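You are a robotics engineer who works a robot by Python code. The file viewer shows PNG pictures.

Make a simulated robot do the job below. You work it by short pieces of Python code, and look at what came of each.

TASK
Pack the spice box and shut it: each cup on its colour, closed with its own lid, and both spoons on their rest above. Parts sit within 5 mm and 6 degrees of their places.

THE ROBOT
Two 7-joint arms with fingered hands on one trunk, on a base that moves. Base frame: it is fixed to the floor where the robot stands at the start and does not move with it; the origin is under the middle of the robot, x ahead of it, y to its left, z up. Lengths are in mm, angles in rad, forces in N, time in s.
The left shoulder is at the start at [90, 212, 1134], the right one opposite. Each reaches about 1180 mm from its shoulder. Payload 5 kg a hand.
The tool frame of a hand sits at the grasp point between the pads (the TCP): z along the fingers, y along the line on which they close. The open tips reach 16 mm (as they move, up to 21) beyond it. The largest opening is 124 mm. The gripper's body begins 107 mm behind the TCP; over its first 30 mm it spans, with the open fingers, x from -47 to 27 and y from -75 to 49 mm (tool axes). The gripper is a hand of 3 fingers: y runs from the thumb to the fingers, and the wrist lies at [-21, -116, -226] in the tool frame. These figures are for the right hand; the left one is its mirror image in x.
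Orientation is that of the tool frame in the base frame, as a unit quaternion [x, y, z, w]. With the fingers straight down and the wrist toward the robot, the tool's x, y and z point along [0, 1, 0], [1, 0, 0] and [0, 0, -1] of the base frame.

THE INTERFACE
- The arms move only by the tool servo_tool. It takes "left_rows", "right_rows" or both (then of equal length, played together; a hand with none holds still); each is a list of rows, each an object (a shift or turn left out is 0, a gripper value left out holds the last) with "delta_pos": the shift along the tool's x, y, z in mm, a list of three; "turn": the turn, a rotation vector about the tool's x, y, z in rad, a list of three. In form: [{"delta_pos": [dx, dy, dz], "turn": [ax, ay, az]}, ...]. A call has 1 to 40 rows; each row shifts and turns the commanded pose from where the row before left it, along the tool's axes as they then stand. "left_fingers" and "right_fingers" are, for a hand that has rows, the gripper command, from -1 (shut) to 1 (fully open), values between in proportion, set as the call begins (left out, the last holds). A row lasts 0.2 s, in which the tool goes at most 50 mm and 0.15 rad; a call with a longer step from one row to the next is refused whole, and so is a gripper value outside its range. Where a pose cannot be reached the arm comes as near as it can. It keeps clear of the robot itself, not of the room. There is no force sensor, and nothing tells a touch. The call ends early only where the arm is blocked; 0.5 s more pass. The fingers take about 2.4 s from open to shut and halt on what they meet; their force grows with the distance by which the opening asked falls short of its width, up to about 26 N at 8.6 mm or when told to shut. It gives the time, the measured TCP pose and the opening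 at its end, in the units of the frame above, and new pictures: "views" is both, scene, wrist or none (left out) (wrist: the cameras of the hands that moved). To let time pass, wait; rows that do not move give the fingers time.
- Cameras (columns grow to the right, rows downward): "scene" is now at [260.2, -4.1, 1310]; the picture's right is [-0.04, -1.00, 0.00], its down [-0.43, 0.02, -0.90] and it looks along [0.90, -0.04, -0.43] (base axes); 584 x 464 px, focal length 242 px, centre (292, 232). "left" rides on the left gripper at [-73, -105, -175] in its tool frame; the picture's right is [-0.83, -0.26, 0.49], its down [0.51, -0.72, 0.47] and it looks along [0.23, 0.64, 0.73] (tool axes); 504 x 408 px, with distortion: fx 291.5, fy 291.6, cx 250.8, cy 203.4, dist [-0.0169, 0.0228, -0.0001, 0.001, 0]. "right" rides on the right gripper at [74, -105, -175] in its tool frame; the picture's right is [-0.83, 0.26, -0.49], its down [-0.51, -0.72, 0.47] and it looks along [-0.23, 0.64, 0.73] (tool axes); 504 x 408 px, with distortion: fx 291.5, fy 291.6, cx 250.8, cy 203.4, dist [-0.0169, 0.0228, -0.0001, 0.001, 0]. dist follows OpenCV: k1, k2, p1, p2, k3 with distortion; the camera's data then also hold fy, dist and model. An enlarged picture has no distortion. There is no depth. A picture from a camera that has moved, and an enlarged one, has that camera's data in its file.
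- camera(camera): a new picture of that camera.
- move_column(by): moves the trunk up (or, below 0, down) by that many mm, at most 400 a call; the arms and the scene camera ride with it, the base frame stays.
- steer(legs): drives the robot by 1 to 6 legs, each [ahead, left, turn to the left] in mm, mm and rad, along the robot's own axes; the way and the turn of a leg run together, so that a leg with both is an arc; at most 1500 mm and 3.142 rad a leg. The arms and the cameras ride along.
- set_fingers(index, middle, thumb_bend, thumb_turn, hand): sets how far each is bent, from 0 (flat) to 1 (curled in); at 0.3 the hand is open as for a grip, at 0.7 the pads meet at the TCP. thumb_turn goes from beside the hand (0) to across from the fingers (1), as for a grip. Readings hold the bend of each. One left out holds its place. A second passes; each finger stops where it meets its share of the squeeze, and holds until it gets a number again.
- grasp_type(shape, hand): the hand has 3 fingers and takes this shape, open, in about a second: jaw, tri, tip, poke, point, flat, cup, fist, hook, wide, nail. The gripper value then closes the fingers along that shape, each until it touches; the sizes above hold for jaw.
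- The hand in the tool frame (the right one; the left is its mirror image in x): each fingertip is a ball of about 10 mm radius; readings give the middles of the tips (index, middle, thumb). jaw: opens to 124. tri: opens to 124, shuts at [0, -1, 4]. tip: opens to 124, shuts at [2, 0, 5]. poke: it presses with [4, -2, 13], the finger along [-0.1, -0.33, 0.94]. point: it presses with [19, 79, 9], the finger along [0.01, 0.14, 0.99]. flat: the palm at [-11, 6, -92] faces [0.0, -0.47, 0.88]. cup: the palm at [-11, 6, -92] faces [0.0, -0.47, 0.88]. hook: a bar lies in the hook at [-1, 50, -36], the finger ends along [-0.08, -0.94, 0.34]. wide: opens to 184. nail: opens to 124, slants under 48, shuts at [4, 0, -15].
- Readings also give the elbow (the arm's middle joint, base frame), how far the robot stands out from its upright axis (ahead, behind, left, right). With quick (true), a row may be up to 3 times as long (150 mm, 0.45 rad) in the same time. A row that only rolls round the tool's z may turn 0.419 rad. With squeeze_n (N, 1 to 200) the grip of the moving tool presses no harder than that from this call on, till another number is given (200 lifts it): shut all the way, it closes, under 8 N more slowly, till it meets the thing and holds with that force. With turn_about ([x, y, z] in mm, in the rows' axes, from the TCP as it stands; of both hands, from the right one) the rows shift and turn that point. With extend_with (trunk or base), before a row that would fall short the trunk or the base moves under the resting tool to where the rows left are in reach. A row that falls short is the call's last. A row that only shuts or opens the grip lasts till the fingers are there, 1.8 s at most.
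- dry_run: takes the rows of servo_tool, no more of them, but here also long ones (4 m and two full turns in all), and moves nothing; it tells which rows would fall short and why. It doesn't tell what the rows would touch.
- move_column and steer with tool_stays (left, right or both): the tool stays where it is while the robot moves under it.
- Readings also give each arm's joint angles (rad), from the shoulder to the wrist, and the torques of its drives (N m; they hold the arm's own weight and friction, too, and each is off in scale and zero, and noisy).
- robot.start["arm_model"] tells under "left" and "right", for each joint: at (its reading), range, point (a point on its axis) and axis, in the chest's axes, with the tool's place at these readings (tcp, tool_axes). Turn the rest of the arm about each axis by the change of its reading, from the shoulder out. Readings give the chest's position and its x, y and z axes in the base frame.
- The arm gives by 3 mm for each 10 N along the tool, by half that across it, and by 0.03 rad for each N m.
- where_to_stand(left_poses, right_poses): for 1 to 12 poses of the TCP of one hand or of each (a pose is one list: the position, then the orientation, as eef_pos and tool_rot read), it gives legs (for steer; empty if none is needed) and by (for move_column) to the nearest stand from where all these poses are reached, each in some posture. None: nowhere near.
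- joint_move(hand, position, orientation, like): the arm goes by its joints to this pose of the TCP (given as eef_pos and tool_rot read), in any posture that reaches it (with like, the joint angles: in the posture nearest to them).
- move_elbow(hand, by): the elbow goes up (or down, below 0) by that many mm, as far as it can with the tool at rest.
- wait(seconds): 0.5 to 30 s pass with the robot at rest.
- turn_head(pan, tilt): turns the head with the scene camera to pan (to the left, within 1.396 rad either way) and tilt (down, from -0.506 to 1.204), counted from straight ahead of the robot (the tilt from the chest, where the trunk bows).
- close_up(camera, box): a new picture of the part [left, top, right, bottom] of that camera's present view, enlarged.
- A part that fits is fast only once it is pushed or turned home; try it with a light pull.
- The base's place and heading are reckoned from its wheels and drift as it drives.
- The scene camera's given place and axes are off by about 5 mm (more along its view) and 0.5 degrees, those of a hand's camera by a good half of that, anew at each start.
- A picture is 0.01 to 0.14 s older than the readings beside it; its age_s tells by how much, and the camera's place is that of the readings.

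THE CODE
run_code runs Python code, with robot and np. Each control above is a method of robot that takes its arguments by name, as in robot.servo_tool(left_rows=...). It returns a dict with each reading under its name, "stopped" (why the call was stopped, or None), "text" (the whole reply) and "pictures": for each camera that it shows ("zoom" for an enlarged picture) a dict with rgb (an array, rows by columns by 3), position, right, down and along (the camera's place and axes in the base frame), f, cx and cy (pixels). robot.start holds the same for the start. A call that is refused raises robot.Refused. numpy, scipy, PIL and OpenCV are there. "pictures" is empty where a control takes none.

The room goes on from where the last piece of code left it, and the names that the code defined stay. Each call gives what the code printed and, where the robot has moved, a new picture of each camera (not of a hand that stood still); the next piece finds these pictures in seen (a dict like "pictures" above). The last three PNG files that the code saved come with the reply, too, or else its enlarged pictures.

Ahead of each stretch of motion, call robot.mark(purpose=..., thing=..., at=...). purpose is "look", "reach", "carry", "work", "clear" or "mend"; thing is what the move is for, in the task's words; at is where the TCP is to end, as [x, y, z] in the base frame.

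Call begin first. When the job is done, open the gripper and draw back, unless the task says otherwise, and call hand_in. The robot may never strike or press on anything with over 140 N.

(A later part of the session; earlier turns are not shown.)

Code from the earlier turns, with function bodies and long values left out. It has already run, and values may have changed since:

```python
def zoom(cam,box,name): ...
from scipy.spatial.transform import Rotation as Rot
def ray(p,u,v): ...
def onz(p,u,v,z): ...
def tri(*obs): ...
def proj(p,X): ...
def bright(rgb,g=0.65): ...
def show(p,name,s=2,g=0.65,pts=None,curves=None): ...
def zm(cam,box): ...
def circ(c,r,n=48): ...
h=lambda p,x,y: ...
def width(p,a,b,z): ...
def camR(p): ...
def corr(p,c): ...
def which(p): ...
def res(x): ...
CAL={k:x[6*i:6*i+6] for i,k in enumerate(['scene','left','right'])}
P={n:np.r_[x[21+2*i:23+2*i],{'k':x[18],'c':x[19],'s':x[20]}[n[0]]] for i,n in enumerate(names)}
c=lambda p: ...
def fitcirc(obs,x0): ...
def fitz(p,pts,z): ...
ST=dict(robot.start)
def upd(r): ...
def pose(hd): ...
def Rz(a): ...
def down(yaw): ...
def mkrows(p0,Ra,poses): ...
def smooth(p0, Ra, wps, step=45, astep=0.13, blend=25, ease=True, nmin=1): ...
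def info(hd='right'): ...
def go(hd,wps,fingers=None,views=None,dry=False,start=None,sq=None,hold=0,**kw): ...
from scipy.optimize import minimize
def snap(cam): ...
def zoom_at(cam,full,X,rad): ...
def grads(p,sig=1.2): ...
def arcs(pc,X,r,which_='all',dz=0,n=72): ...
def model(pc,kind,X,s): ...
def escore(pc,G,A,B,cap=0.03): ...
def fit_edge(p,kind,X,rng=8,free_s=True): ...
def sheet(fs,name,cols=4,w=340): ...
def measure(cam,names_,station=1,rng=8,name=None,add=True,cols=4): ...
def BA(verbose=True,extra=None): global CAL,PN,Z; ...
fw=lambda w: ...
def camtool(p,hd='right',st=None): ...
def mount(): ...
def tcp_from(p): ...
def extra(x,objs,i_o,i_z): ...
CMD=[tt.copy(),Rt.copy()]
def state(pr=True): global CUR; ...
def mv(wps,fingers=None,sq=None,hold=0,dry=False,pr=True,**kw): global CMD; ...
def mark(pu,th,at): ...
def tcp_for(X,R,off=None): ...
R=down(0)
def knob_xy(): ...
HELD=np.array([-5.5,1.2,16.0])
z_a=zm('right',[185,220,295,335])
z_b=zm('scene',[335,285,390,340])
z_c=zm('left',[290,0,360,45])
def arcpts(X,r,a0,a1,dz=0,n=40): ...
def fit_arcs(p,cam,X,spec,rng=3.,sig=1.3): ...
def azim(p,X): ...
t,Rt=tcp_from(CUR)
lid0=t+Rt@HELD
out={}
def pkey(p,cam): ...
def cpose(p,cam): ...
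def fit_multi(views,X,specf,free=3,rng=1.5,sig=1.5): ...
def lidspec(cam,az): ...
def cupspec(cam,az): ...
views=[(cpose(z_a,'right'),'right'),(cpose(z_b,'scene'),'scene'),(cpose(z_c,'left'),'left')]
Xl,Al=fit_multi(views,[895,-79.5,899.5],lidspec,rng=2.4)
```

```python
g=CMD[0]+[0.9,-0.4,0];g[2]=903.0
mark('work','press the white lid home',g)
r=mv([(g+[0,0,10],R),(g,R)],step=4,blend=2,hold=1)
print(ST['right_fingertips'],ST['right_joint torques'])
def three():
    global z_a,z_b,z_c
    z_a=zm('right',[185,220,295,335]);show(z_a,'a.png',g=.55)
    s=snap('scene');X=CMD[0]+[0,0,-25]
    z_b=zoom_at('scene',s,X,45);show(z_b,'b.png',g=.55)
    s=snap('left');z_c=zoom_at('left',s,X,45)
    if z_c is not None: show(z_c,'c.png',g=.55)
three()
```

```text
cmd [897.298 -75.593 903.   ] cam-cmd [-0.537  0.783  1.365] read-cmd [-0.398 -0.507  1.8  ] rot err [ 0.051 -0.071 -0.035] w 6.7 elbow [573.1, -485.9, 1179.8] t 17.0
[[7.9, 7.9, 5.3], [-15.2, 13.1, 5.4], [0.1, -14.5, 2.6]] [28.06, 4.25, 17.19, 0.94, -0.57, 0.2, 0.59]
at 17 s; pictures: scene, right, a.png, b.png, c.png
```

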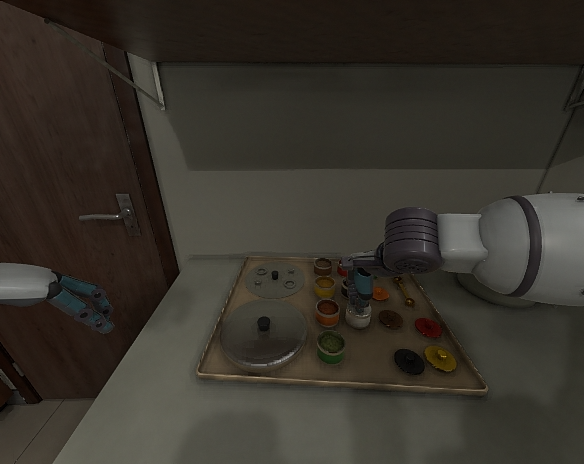

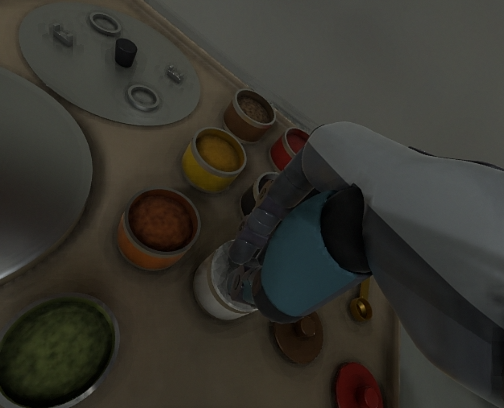

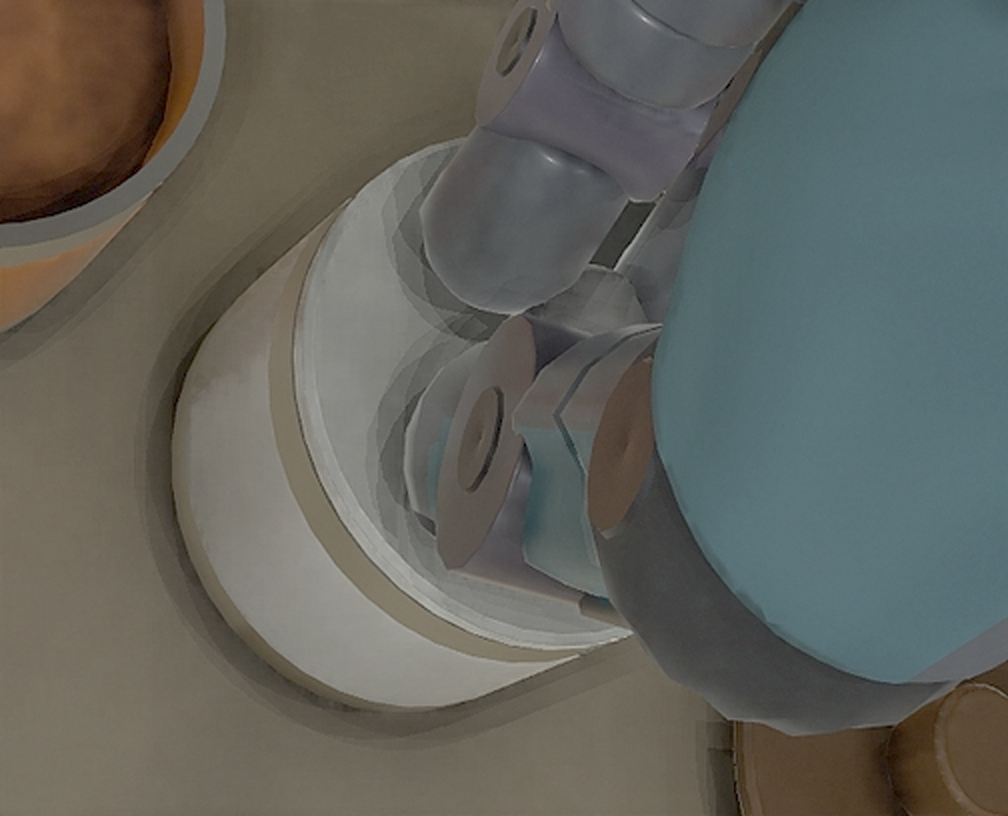

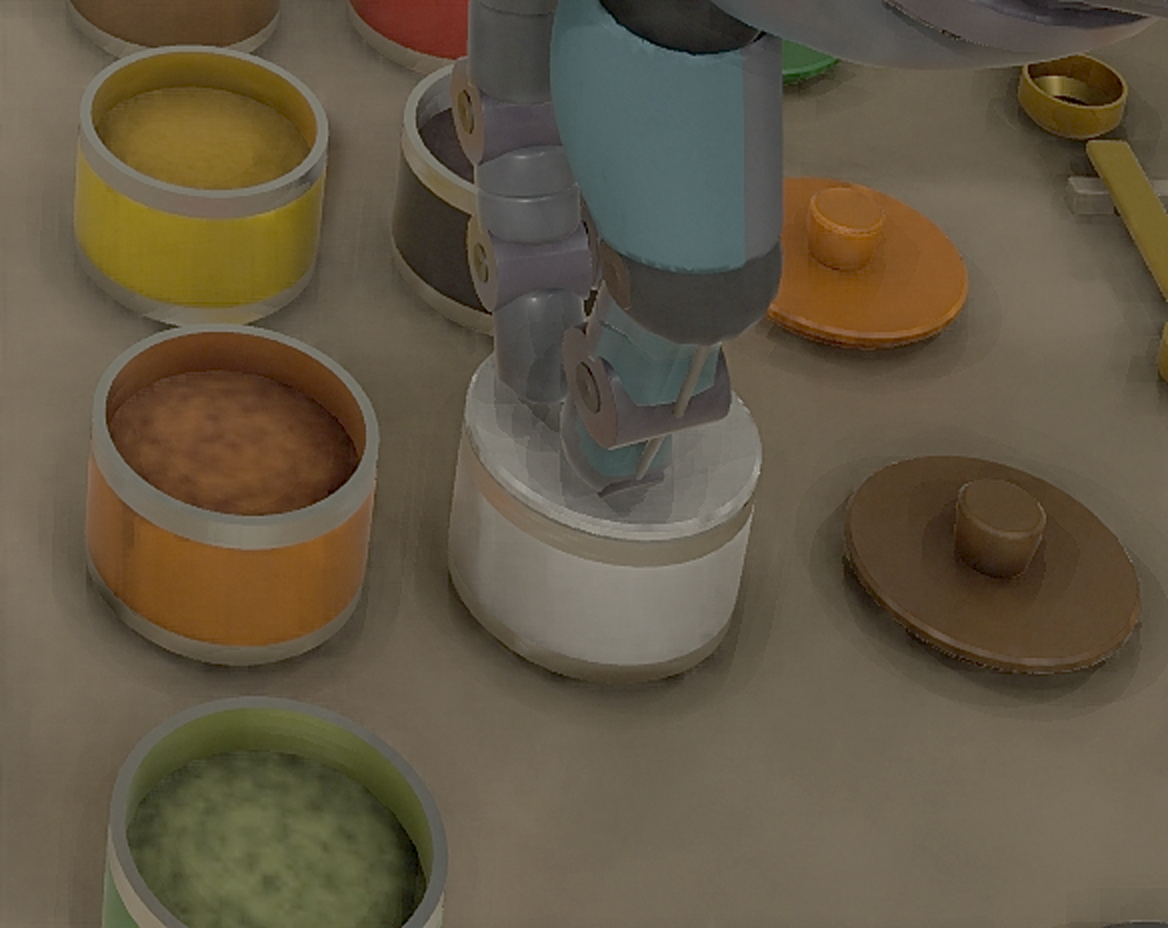

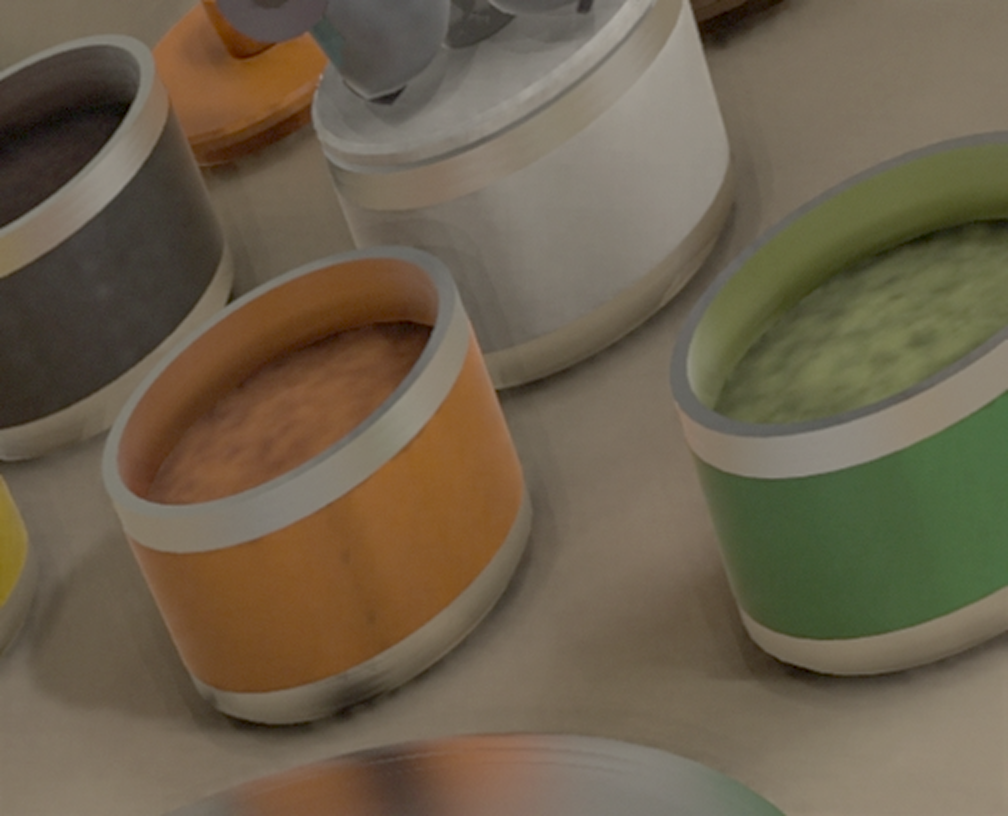

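```python
g=CMD[0].copy()
mark('work','press the white lid home and try it with a light pull',[g[0],g[1],912])
r=mv([([g[0],g[1],898.0],R)],step=2.5,hold=2,ease=False)
print(ST['right_fingertips'],ST['right_joint torques'])
r=mv([([g[0],g[1],912.0],R)],step=3.5,hold=1,ease=False)
print(ST['right_fingertips'],ST['right_joint torques'])
three()
```

```text
cmd [897.298 -75.593 898.   ] cam-cmd [-1.187  0.547  5.282] read-cmd [0.102 0.293 4.4  ] rot err [ 0.134 -0.259 -0.151] w 6.1 elbow [571.9, -484.5, 1180.0] t 17.9
[[7.9, 7.9, 5.3], [-15.2, 13.1, 5.4], [0.1, -14.5, 2.6]] [22.97, 5.68, 14.08, 1.72, 0.37, 0.09, 0.48]
cmd [897.298 -75.593 912.   ] cam-cmd [-1.015  0.057 -2.042] read-cmd [-1.098  0.193 -1.2  ] rot err [-0.019 -0.04  -0.039] w 5.2 elbow [573.9, -483.2, 1186.2] t 19.1
[[9.4, 9.5, 5.1], [-16.2, 12.4, 3.5], [0.8, -14.7, 2.8]] [31.25, 4.59, 20.51, -0.1, -0.95, 0.28, 0.56]
at 19 s; pictures: scene, right, a.png, b.png, c.png
```

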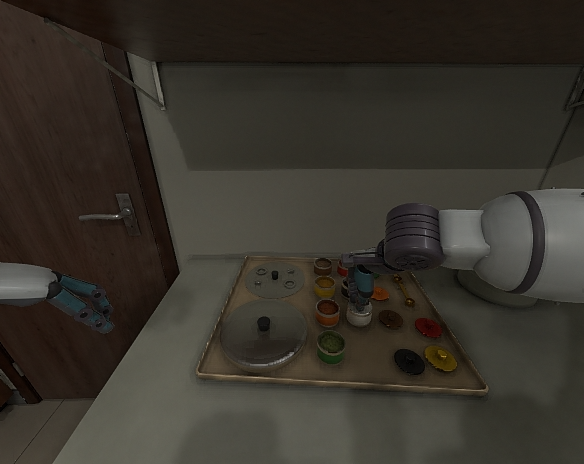

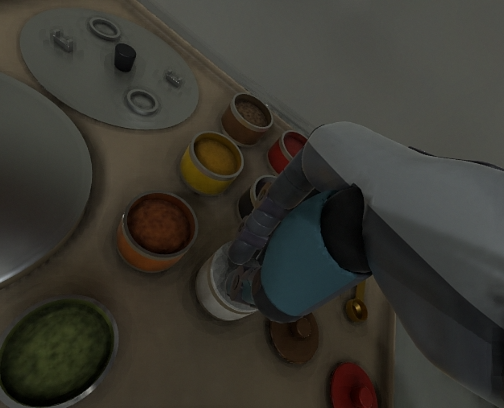

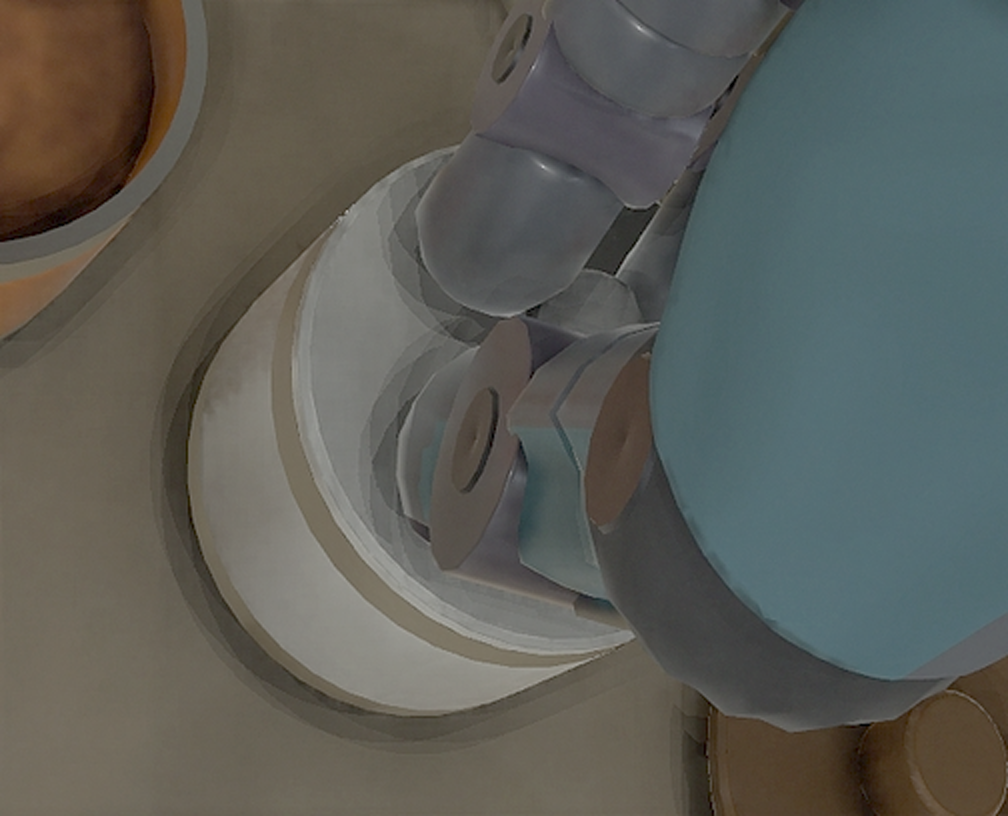

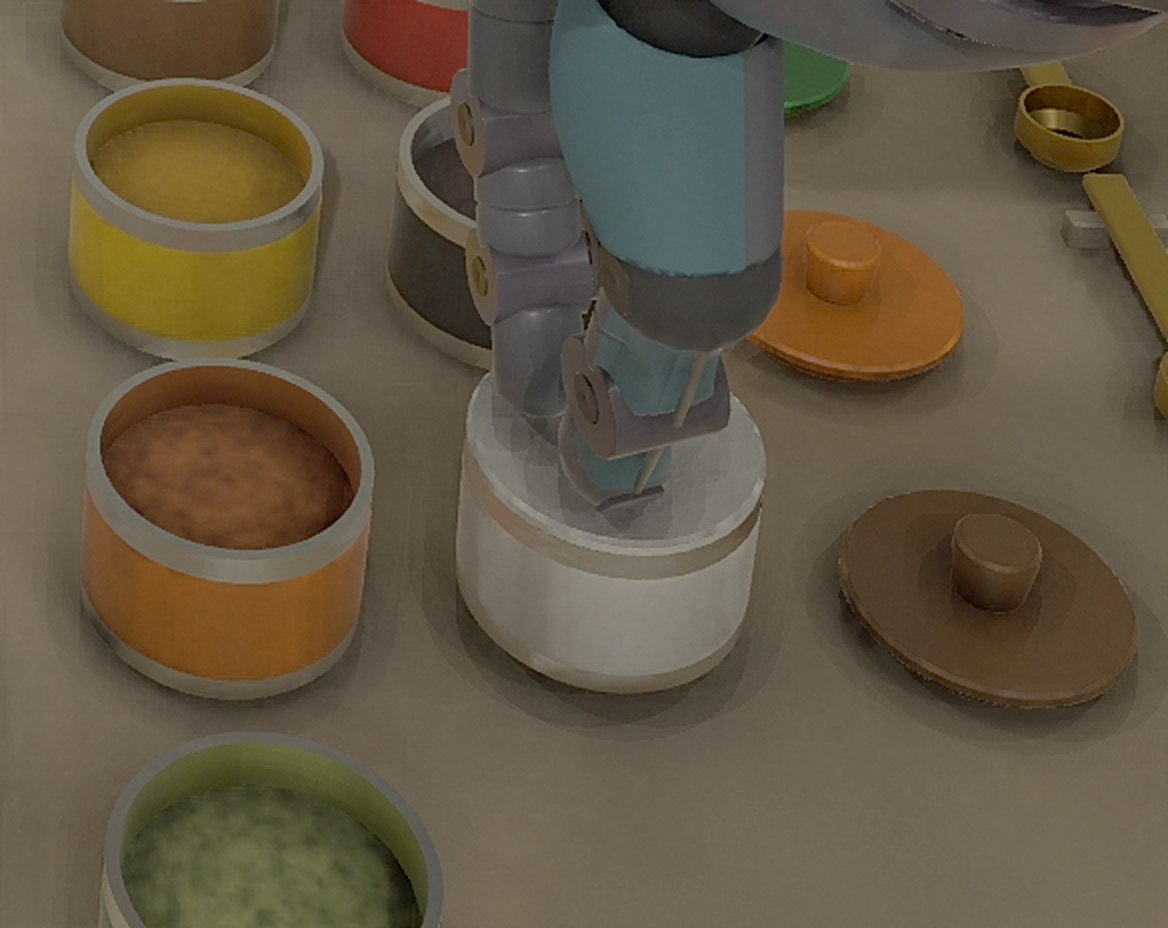

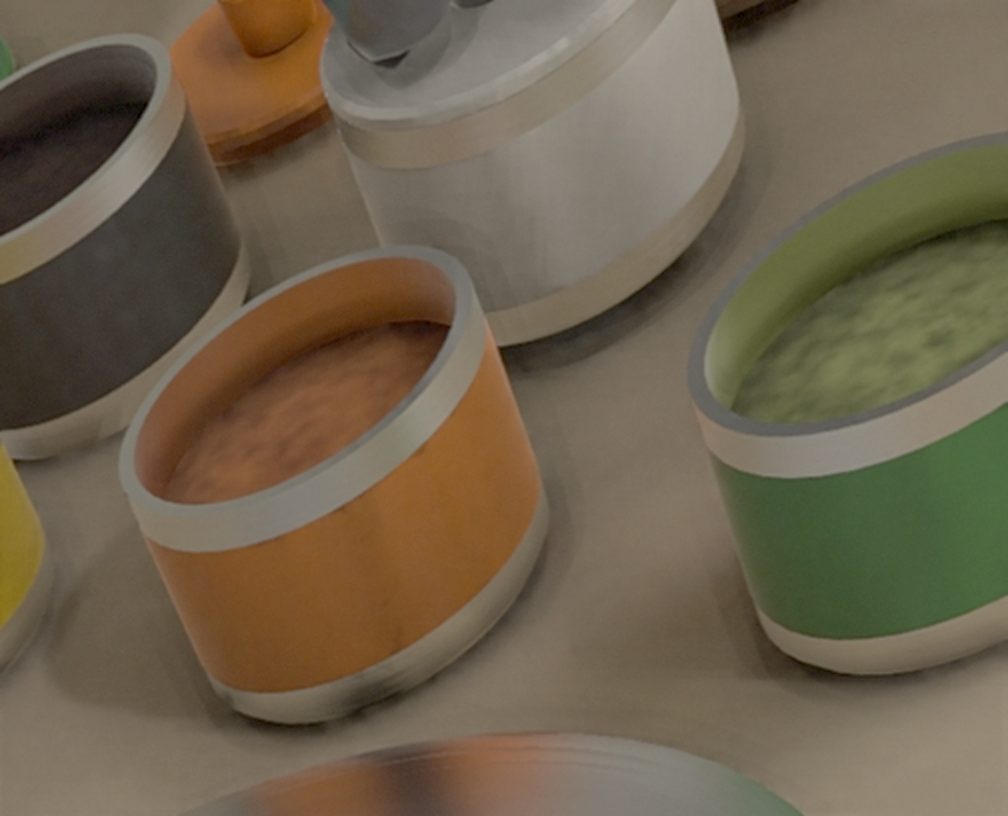

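```python
R=down(-10)
g=tcp_for([1008,-533,990],R,HELD)
wp=[(CMD[0]+[0,0,75],down(0)),([960,-330,1012],down(-5)),(g,R)]
mv(wp,dry=True,step=30,blend=40)
mark('carry','white cup',[g[0],g[1],900])
r=mv(wp,step=30,blend=40)
print(ST['right_fingertips'],ST['stands out'])
z_a=zm('right',[70,200,320,408]);show(z_a,'a.png',g=.55)
z_b=zm('scene',[445,195,565,315]);show(z_b,'b.png',g=.55)
```

```text
20 every row is in reach
right fingertips at the last pose, as now bent (base frame): [[1016.0, -520.0, 1000.0], [1016.0, -545.0, 1001.0], [991.0, -524.0, 1002.0]]
cmd [1007.773 -527.375 1006.   ] cam-cmd [-2.002 -1.252 -0.615] read-cmd [-2.273 -0.025  0.3  ] rot err [ 0.013 -0.043  0.205] w 7.0 elbow [448.3, -553.0, 1177.1] t 23.5
[[8.3, 9.1, 5.2], [-16.2, 12.4, 3.5], [0.6, -13.7, 2.9]] [870.0, 289.0, 774.0, 758.0]
at 24 s; pictures: scene, right, a.png, b.png
```

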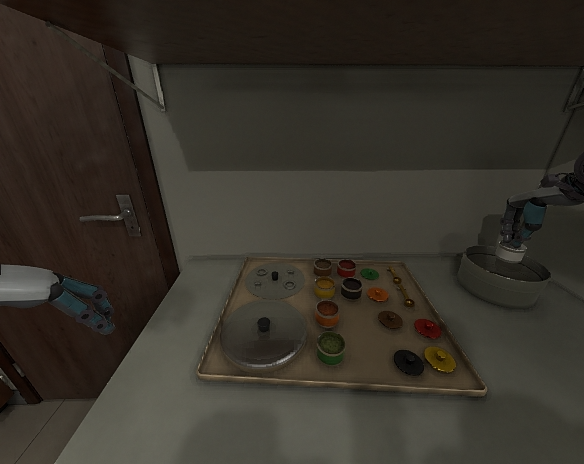

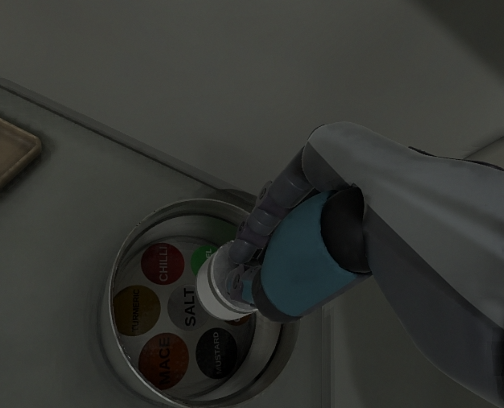

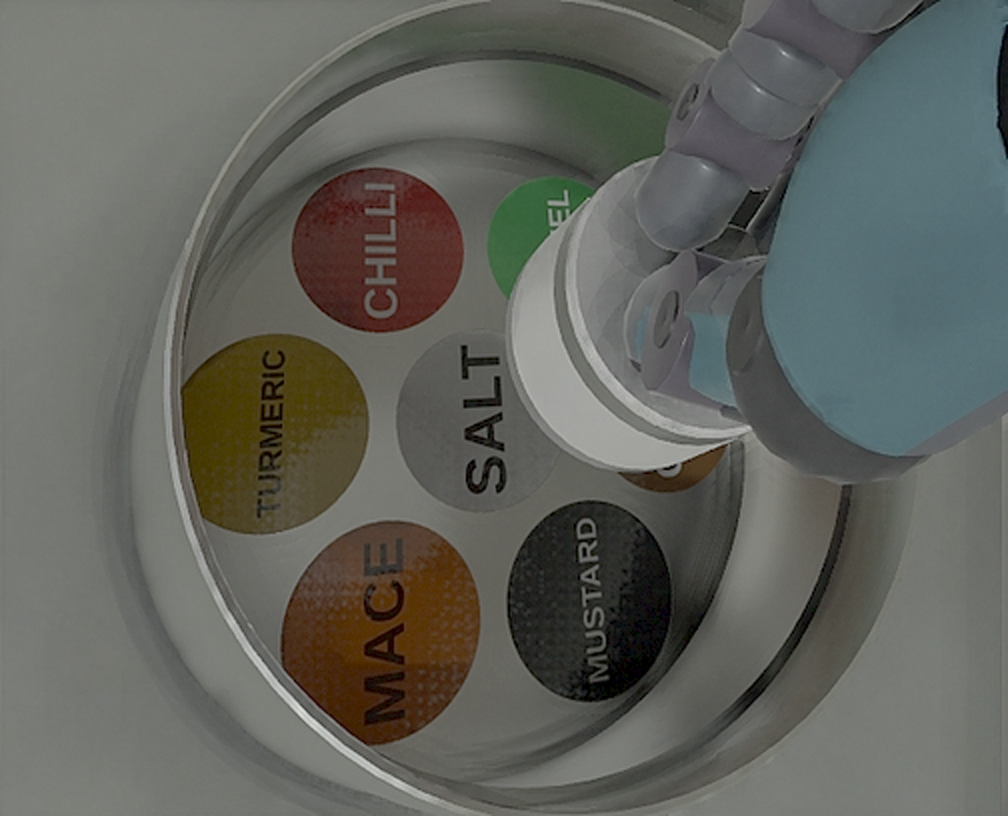

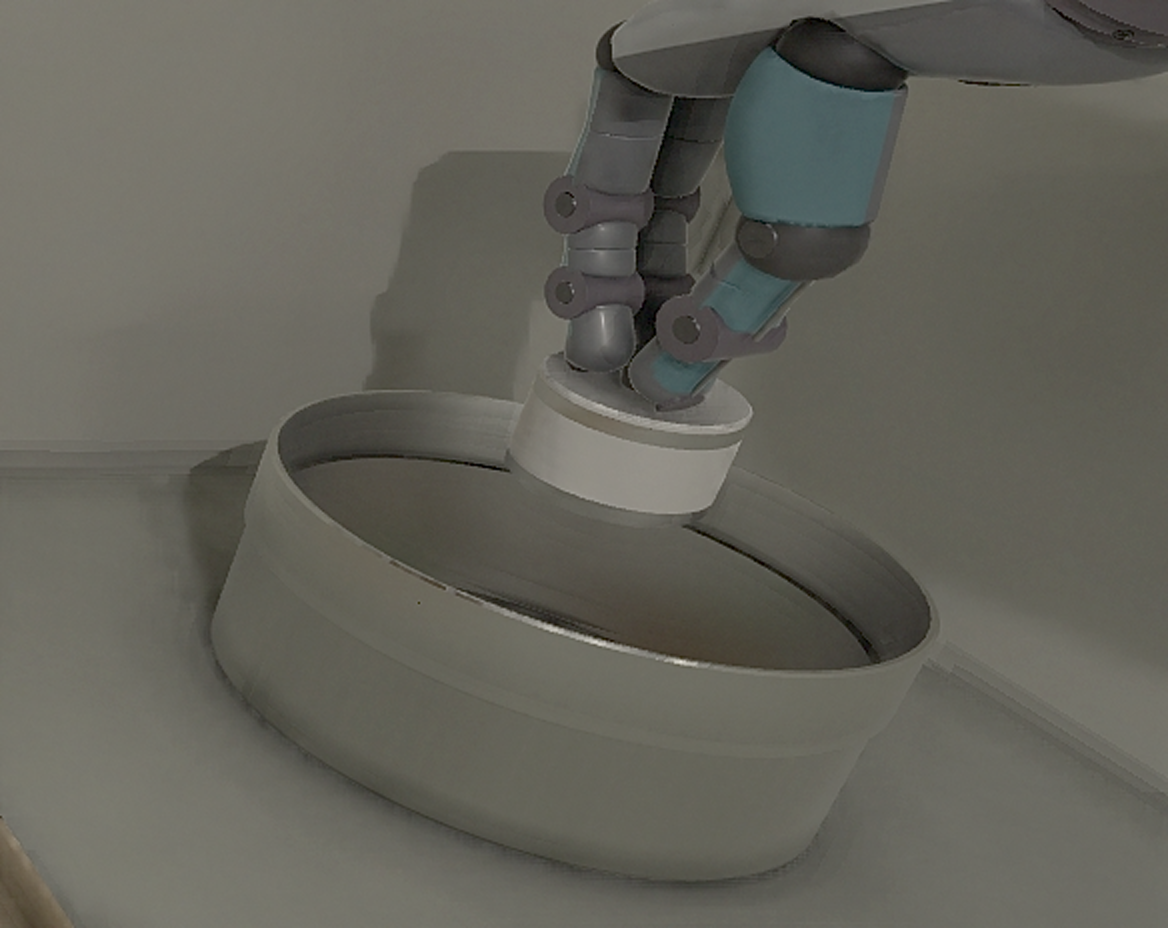

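```python
pr=cpose(z_a,'right');ps=cpose(z_b,'scene');zbox_r,zbox_s=z_a,z_b
rr=[(172,350),(176,440),(210,560),(270,660),(350,755),(430,810),(190,250),(230,160),(300,82),(400,17),(600,10),(700,40),(908,500),(878,620),(818,710),(720,783)]
rs=[(272,445),(300,407),(390,392),(500,399),(760,477),(860,537),(924,596),(936,630),(900,660),(800,673),(680,661),(560,631),(430,585),(330,528),(285,485)]
bx,r_=fitcirc([(pr,u/2,v/2) for u,v in rr]+[(ps,u/2,v/2) for u,v in rs],[1010,-530,930,95]);print('rim',bx,r_)
for z in(928,932): print(z,fitz(pr,np.array(rr)/2,z),fitz(ps,np.array(rs)/2,z))
for z in (842,845,848): print('bottom',z,fitz(ps,np.array([(212,640),(240,700),(330,770),(480,845),(620,878),(720,880),(800,855)])/2,z))
for z in (900,905,910): print('ledge',z,fitz(pr,np.array([(215,235),(270,160),(350,97),(450,62),(560,61),(660,97),(850,495),(830,580),(785,665),(720,730)])/2,z))
lab={'red':(378,250),'green':(558,255),'yellow':(265,433),'white':(480,420),'orange':(381,631),'black':(590,600)}
zf=847
LB={}
for k,(u,v) in lab.items():
    X=onz(pr,u/2,v/2,zf)
    rng={'green':(60,190),'white':(40,270),'yellow':(-170,70),'orange':(-150,100)}.get(k,(0,355))
    Xf,A,sc=fit_arcs(z_a,'right',X,[(27.2,*rng,0)],rng=3)
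    LB[k]=Xf;print(k,X,Xf,sc)
    lab[k]=A
show(pr,'a.png',g=.55,curves=list(lab.values())+[circ(bx[:3],bx[3],120)])
for k in LB: d=LB[k]-LB['white'];print(k,np.linalg.norm(d),np.degrees(np.arctan2(d[1],d[0])))
```

```text
rim [1013.221 -536.987  928.466   96.014] [-0.6 -0.7 -0.8 -0.8  1.5  3.2 -0.4 -0.2 -1.  -0.1 -2.   1.4 -0.7  1.6  1.7  1.1 -0.3  0.7  0.2  1.7 -0.3 -3.5 -1.3  0.3 -0.6 -1.2 -0.9 -1.3  1.2  1.3  0.8]
928 (array([1012.668, -537.938,   96.444]), np.float64(1.07)) (array([1014.675, -537.044,   95.948]), np.float64(1.02))
932 (array([1011.101, -536.412,   94.944]), np.float64(1.05)) (array([1008.811, -530.297,   94.94 ]), np.float64(1.01))
bottom 842 (array([1007.728, -530.703,   92.645]), np.float64(0.86))
bottom 845 (array([1004.185, -526.615,   92.05 ]), np.float64(0.86))
bottom 848 (array([1000.642, -522.528,   91.455]), np.float64(0.85))
ledge 900 (array([1012.082, -539.181,   93.128]), np.float64(0.27))
ledge 905 (array([1010.326, -537.44 ,   91.495]), np.float64(0.27))
ledge 910 (array([1008.57 , -535.699,   89.862]), np.float64(0.26))
red [1049.926 -491.909  847.   ] [1052.362 -491.321  847.   ] 0.19852430504144694
green [1067.247 -547.937  847.   ] [1069.661 -550.356  847.   ] 0.17449315806114168
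yellow [ 991.658 -478.567  847.   ] [ 992.184 -478.363  847.   ] 0.21763116199017637
white [1010.064 -535.62   847.   ] [1012.308 -537.077  847.   ] 0.1566940384591668
orange [ 952.036 -523.305  847.   ] [ 951.614 -523.862  847.   ] 0.2137584921352373
black [ 970.258 -580.012  847.   ] [ 970.305 -581.798  847.   ] 0.20469803555238736
red 60.81058231513706 48.80150819075973
green 58.8696876606336 -13.036153842676601
yellow 62.067095271854875 108.9194537263611
white 0.0 0.0
orange 62.11584871614988 167.7166959183042
black 61.3532267234491 -133.20493559484478
at 24 s; pictures: a.png
```

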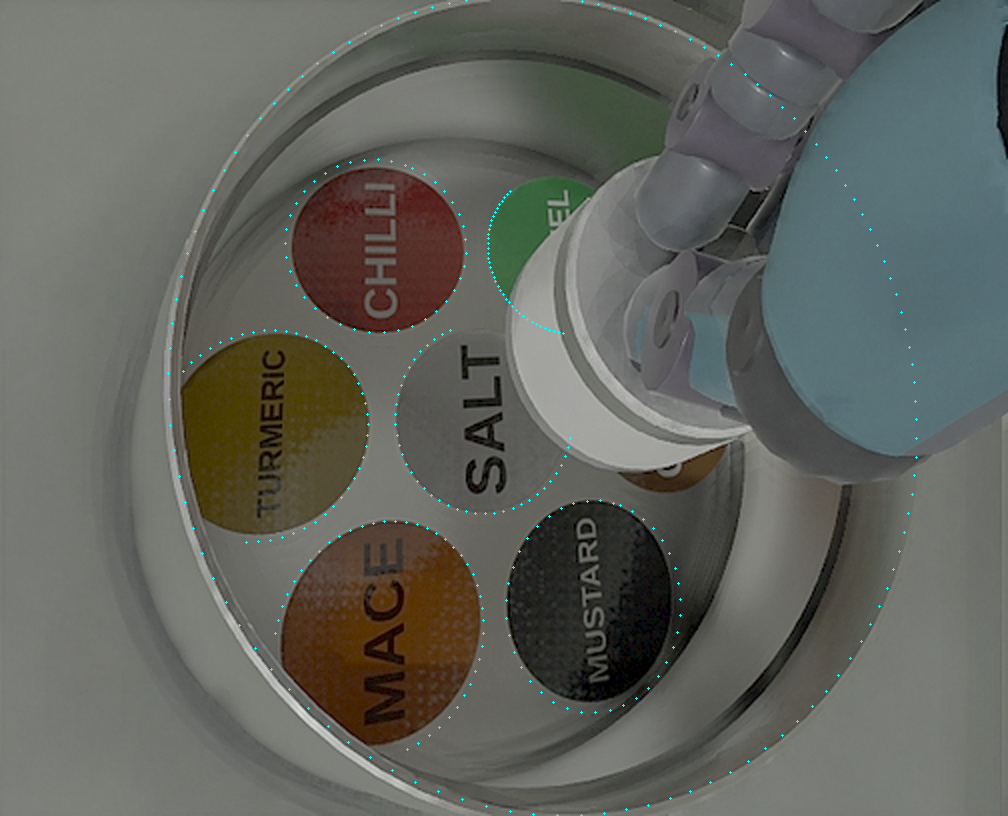

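```python
from scipy.signal import find_peaks
s=snap('scene')
for n in('c_green','c_orange'):
    p=zoom_at('scene',s,P[n]-[0,0,15],45);f=fit_edge(p,'c',P[n],2);pc=corr(p,CAL['scene']);G=grads(p,1.);az=azim(pc,P[n])
    dz=np.arange(-42,3,.1);sc=np.array([escore(pc,G,*arcpts(f['X'],28.6,az-50,az+50,d)) for d in dz]);pk=find_peaks(sc,prominence=.02)[0];print(n,f['X'],f['s'],dz[pk],sc[pk])
ANG={'green':0,'red':60,'yellow':120,'orange':180,'black':240,'brown':300}
rngs={'green':(60,190),'white':(20,270),'yellow':(-170,70),'orange':(-150,100),'red':(0,355),'black':(0,355),'brown':(170,240)}
def hexpos(x,k,z): 
    a=np.radians(x[3]+ANG.get(k,0));return np.array([x[0]+(k!='white')*x[2]*np.cos(a),x[1]+(k!='white')*x[2]*np.sin(a),z])
def hexfit(pc,x0,z,rngs):
    def mod(x):
        L=[arcpts(hexpos(x,k,z),x[4],*rngs[k]) for k in rngs];return np.vstack([a for a,b in L]),np.vstack([b for a,b in L])
    x=np.array(x0,float)
    for sig in(3,1.2):
        G=grads(pc,sig);x=minimize(lambda x:-escore(pc,G,*mod(x)),x,method='Nelder-Mead',options=dict(initial_simplex=np.vstack([x,x+.5*np.eye(5)]),xatol=.01,fatol=1e-7)).x
    return x,mod(x)[0]
HX,A=hexfit(pr,[1011,-536,61,-12,26],847,rngs);print('hex',HX)
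# held cup with tilt
def tilted(X,tx,ty,r,a0,a1,dz,n=40):
    Q=Rot.from_rotvec([tx,ty,0]).as_matrix();A,B=arcpts([0,0,0],r,a0,a1,dz,n);return X+A@Q.T,X+B@Q.T
def heldspec(cam,az):
    if cam=='right': return [(28.6,az-85,az+55,-1.6),(28.6,az-60,az+50,-7.6),(28.6,az-60,az+60,-35),(28.3,az-70,az+70,-39.5)]
    return [(28.6,az-90,az+90,-1.6),(28.6,az-75,az+75,-7.6),(28.6,az-75,az+75,-35)]
def fit_held(views,X0,t0=(0,0),specf=heldspec,zprior=None):
    def mod(x,pc,cam):
        L=[tilted(x[:3],x[3]/40,x[4]/40,*s) for s in specf(cam,azim(pc,X0))];return np.vstack([a for a,b in L]),np.vstack([b for a,b in L])
    best=None;GG={sig:[grads(pc,sig) for pc,cam in views] for sig in(3.5,1.4)}
    rs=np.random.RandomState(0)
    for it in range(10):
        x=np.r_[X0,t0[0]*40,t0[1]*40]+(it>0)*rs.randn(5)*[1,1,.5,1.5,1.5]
        for sig in(3.5,1.4):
            f=lambda x:-sum(escore(pc,G,*mod(x,pc,cam)) for (pc,cam),G in zip(views,GG[sig]))+(0 if zprior is None else .01*(x[2]-zprior)**2)
            o=minimize(f,x,method='Nelder-Mead',options=dict(initial_simplex=np.vstack([x,x+.6*np.eye(5)]),xatol=.02,fatol=1e-6));x=o.x
        if best is None or o.fun<best.fun: best=o
    x=best.x;return x[:3],x[3:]/40,[mod(x,pc,cam)[0] for pc,cam in views]
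z_h=zm('right',[185,220,295,335]);ph=cpose(z_h,'right')
t,Rt=tcp_from(CUR);X0=t+Rt@[-5.5,.5,16.5]
X,tl,A2=fit_held([(ph,'right')],X0,zprior=X0[2]);print('held',X,np.degrees(tl),'in tool',Rt.T@(X-t))
show(pr,'a.png',g=.55,curves=[A]);show(ph,'b.png',g=.55,curves=A2)
z_b=zm('scene',[490,225,540,275]);ps2=cpose(z_b,'scene')
X2,tl2,A3=fit_held([(ps2,'scene')],X0,zprior=X0[2]);print('held scene',X2,np.degrees(tl2));show(ps2,'c.png',g=.55,curves=A3)
```

```text
c_green [807.517   6.319 885.124] 1.006318038468296 [-37.4 -32.7  -6.9  -0.5] [0.206 0.283 0.314 0.251]
c_orange [906.867  -5.282 885.124] 1.005638632665306 [-40.8 -37.5 -32.6  -6.8  -0.5   2.4] [0.168 0.237 0.245 0.282 0.123 0.297]
hex [1011.245 -536.208   59.405  -12.137   25.871]
held [1005.446 -533.547  989.02 ] [-2.419 -1.291] in tool [-4.909  0.505 16.364]
held scene [1004.177 -531.149  988.811] [-4.425 -3.118]
at 24 s; pictures: a.png, b.png, c.png
```

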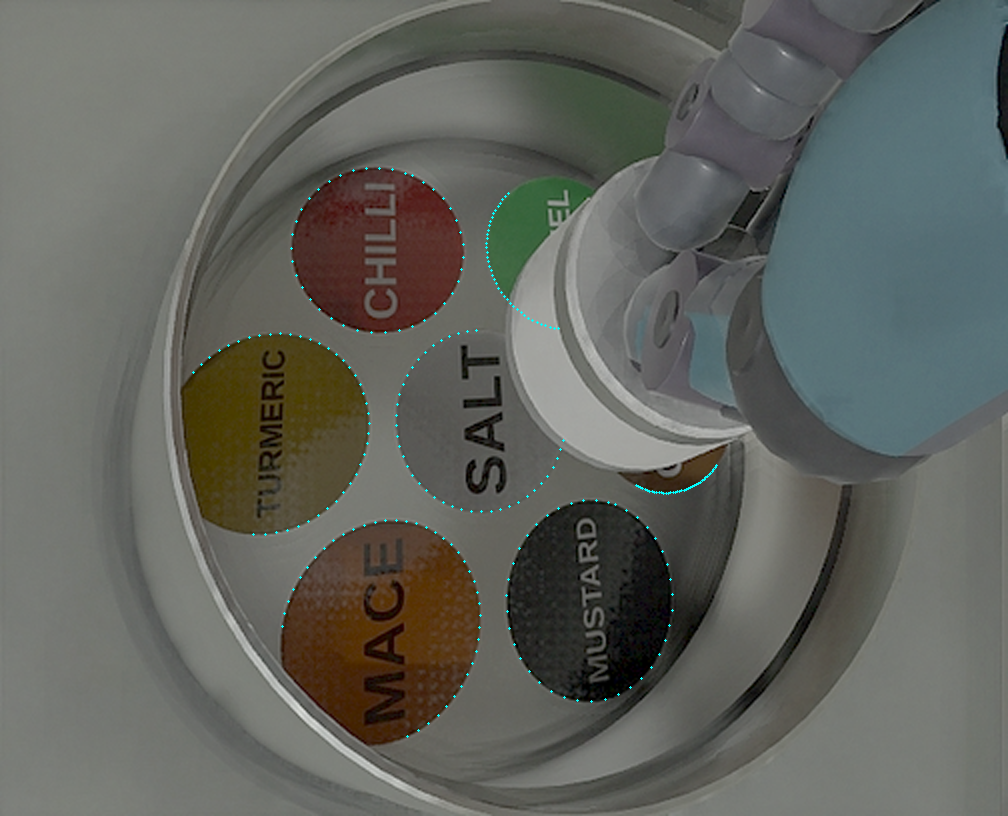

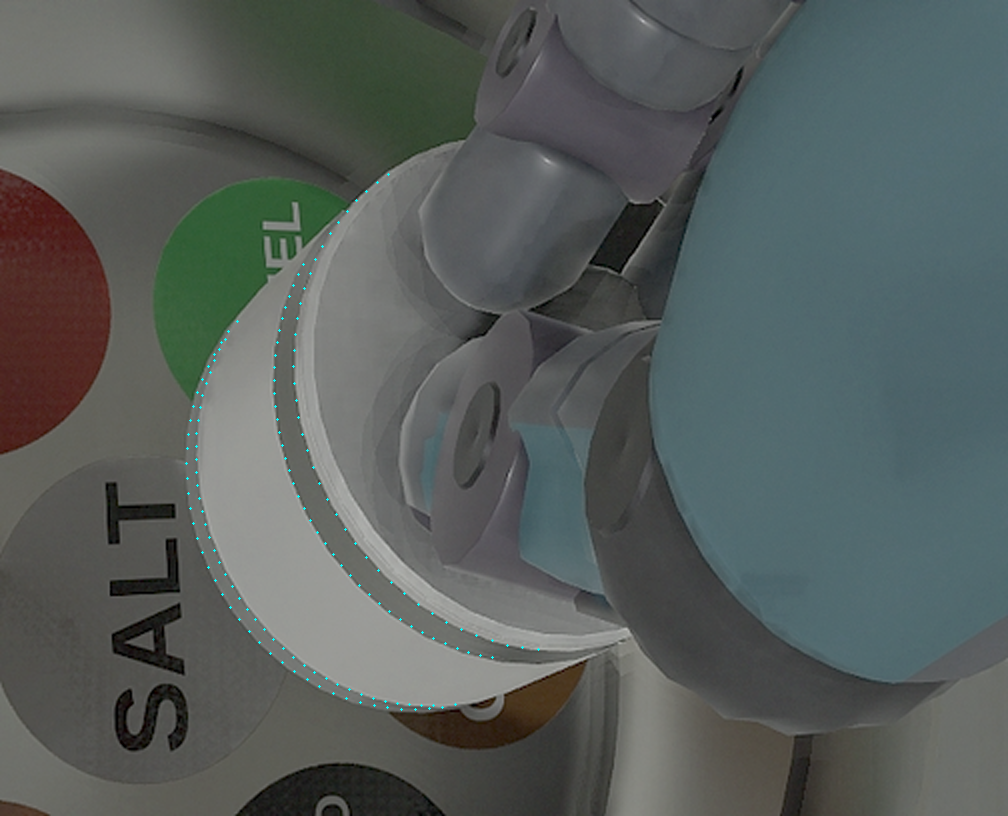

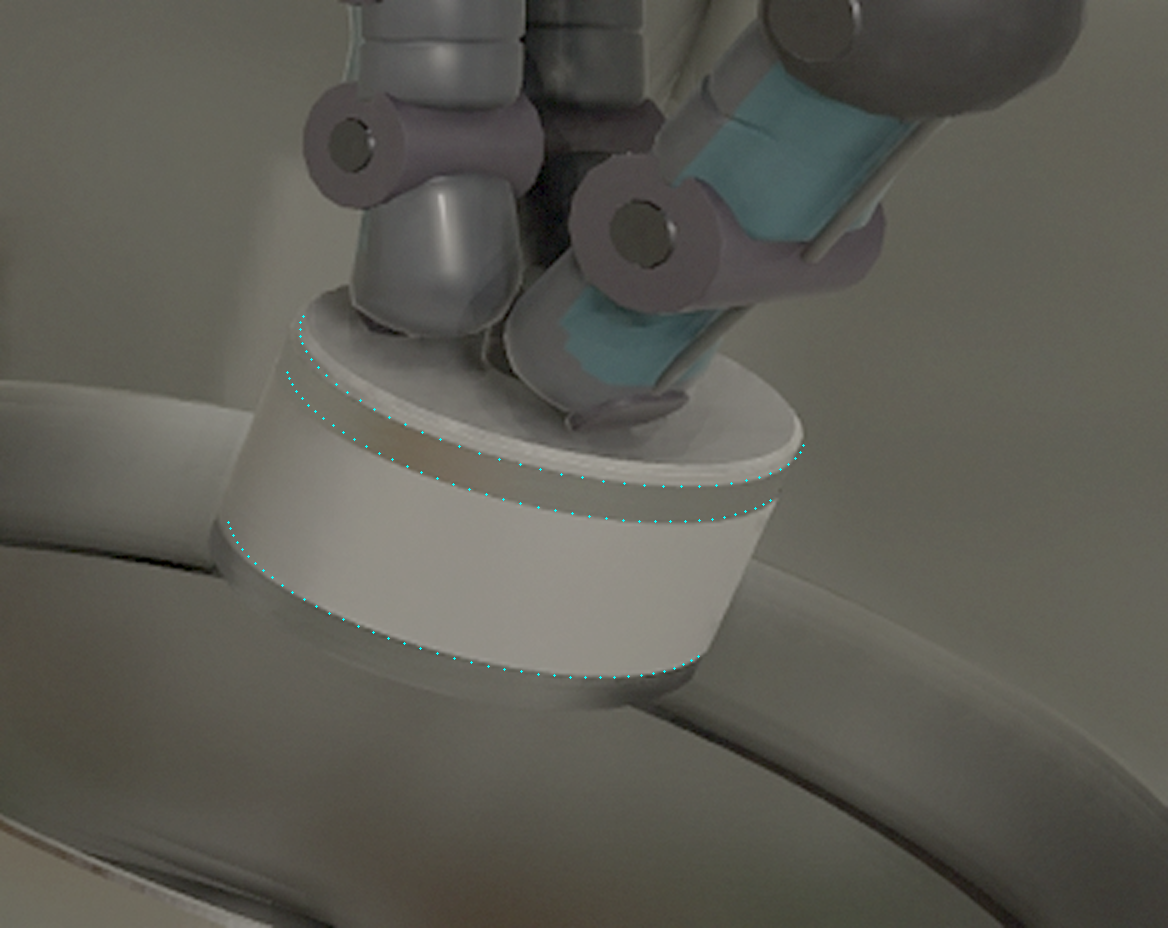

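```python
def heldspec(cam,az):
    if cam=='right': return [(28.6,az-85,az+55,-2.4),(28.6,az-60,az+50,-9.0),(28.6,az-60,az+60,-34.9),(28.4,az-70,az+70,-39.6)]
    return [(28.6,az-90,az+90,-2.4),(28.6,az-75,az+75,-9.0),(28.6,az-85,az+85,-34.9)]
X,tl,A2=fit_held([(ph,'right')],X0,specf=heldspec,zprior=X0[2]);print('held',X,np.degrees(tl),'in tool',Rt.T@(X-t))
X2,tl2,A3=fit_held([(ps2,'scene')],X0+[-1,2,0],specf=heldspec,zprior=X0[2]);print('held scene',X2,np.degrees(tl2))
for nm,a,b in [('index hub',(514,42),(350,145)),('thumb hub',(476,435),(640,233)),('thumb hub2',(620,440),(815,15)),('index tip',(508,228),(435,262))]:
    Y,e=tri((ph,a[0]/2,a[1]/2),(ps2,b[0]/2,b[1]/2));print(nm,Rt.T@(Y-t),e)
def onplane_tool(pc,u,v,axis,val):
    o,d=ray(pc,u,v);o=Rt.T@(o-t);d=Rt.T@d;return o+d*(val-o[axis])/d[axis]
print('idx hub',onplane_tool(ps2,175,72,0,21),onplane_tool(ph,257,21,0,21))
print('th hub',onplane_tool(ps2,320,116,0,14),onplane_tool(ph,238,217,0,14))
print('th hub2',onplane_tool(ps2,407,7,0,14),onplane_tool(ph,310,220,0,14))
print('th hub far end',onplane_tool(ps2,885/2,232/2,0,-14),'mid hub',onplane_tool(ps2,664/2,130/2,0,-29))
# inner rim / ledge again
show(ph,'b.png',g=.55,curves=A2);show(ps2,'c.png',g=.55,curves=A3)
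for yaw in(-100,-75,-50,30,50,75):
    print(yaw,end=' ');mv([(np.array([1011,-536,1000.]),down(yaw))],dry=True)
```

```text
held [1005.734 -533.839  989.035] [-1.914 -0.77 ] in tool [-5.148  0.839 16.348]
held scene [1003.933 -530.205  988.852] [-2.    -0.866]
index hub [19.5   20.334 -8.564] [0.29, 0.29]
thumb hub [ 12.888 -25.7   -17.22 ] [0.6, 0.6]
thumb hub2 [ 17.01  -41.304 -57.515] [0.24, 0.24]
index tip [9.076 9.177 5.29 ] [1.06, 1.06]
idx hub [21.    18.902 -9.523] [ 21.     15.983 -14.07 ]
th hub [ 14.    -26.033 -17.737] [ 14.    -28.125 -21.419]
th hub2 [ 14.    -37.168 -56.043] [ 14.    -38.049 -51.192]
th hub far end [-14.    -28.992 -20.706] mid hub [-29.     29.245  -9.415]
-100 14 every row is in reach
right fingertips at the last pose, as now bent (base frame): [[1015.0, -546.0, 994.0], [991.0, -546.0, 995.0], [1012.0, -523.0, 996.0]]
-75 11 every row is in reach
right fingertips at the last pose, as now bent (base frame): [[1019.0, -543.0, 994.0], [997.0, -553.0, 995.0], [1006.0, -522.0, 996.0]]
-50 8 every row is in reach
right fingertips at the last pose, as now bent (base frame): [[1021.0, -538.0, 994.0], [1005.0, -556.0, 995.0], [1001.0, -525.0, 996.0]]
30 8 every row is in reach
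right fingertips at the last pose, as now bent (base frame): [[1013.0, -525.0, 994.0], [1028.0, -544.0, 995.0], [996.0, -542.0, 996.0]]
50 10 every row is in reach
right fingertips at the last pose, as now bent (base frame): [[1008.0, -524.0, 994.0], [1029.0, -536.0, 995.0], [999.0, -546.0, 996.0]]
75 14 every row is in reach
right fingertips at the last pose, as now bent (base frame): [[1003.0, -525.0, 994.0], [1028.0, -528.0, 995.0], [1004.0, -549.0, 996.0]]
at 24 s; pictures: scene, b.png, c.png
```

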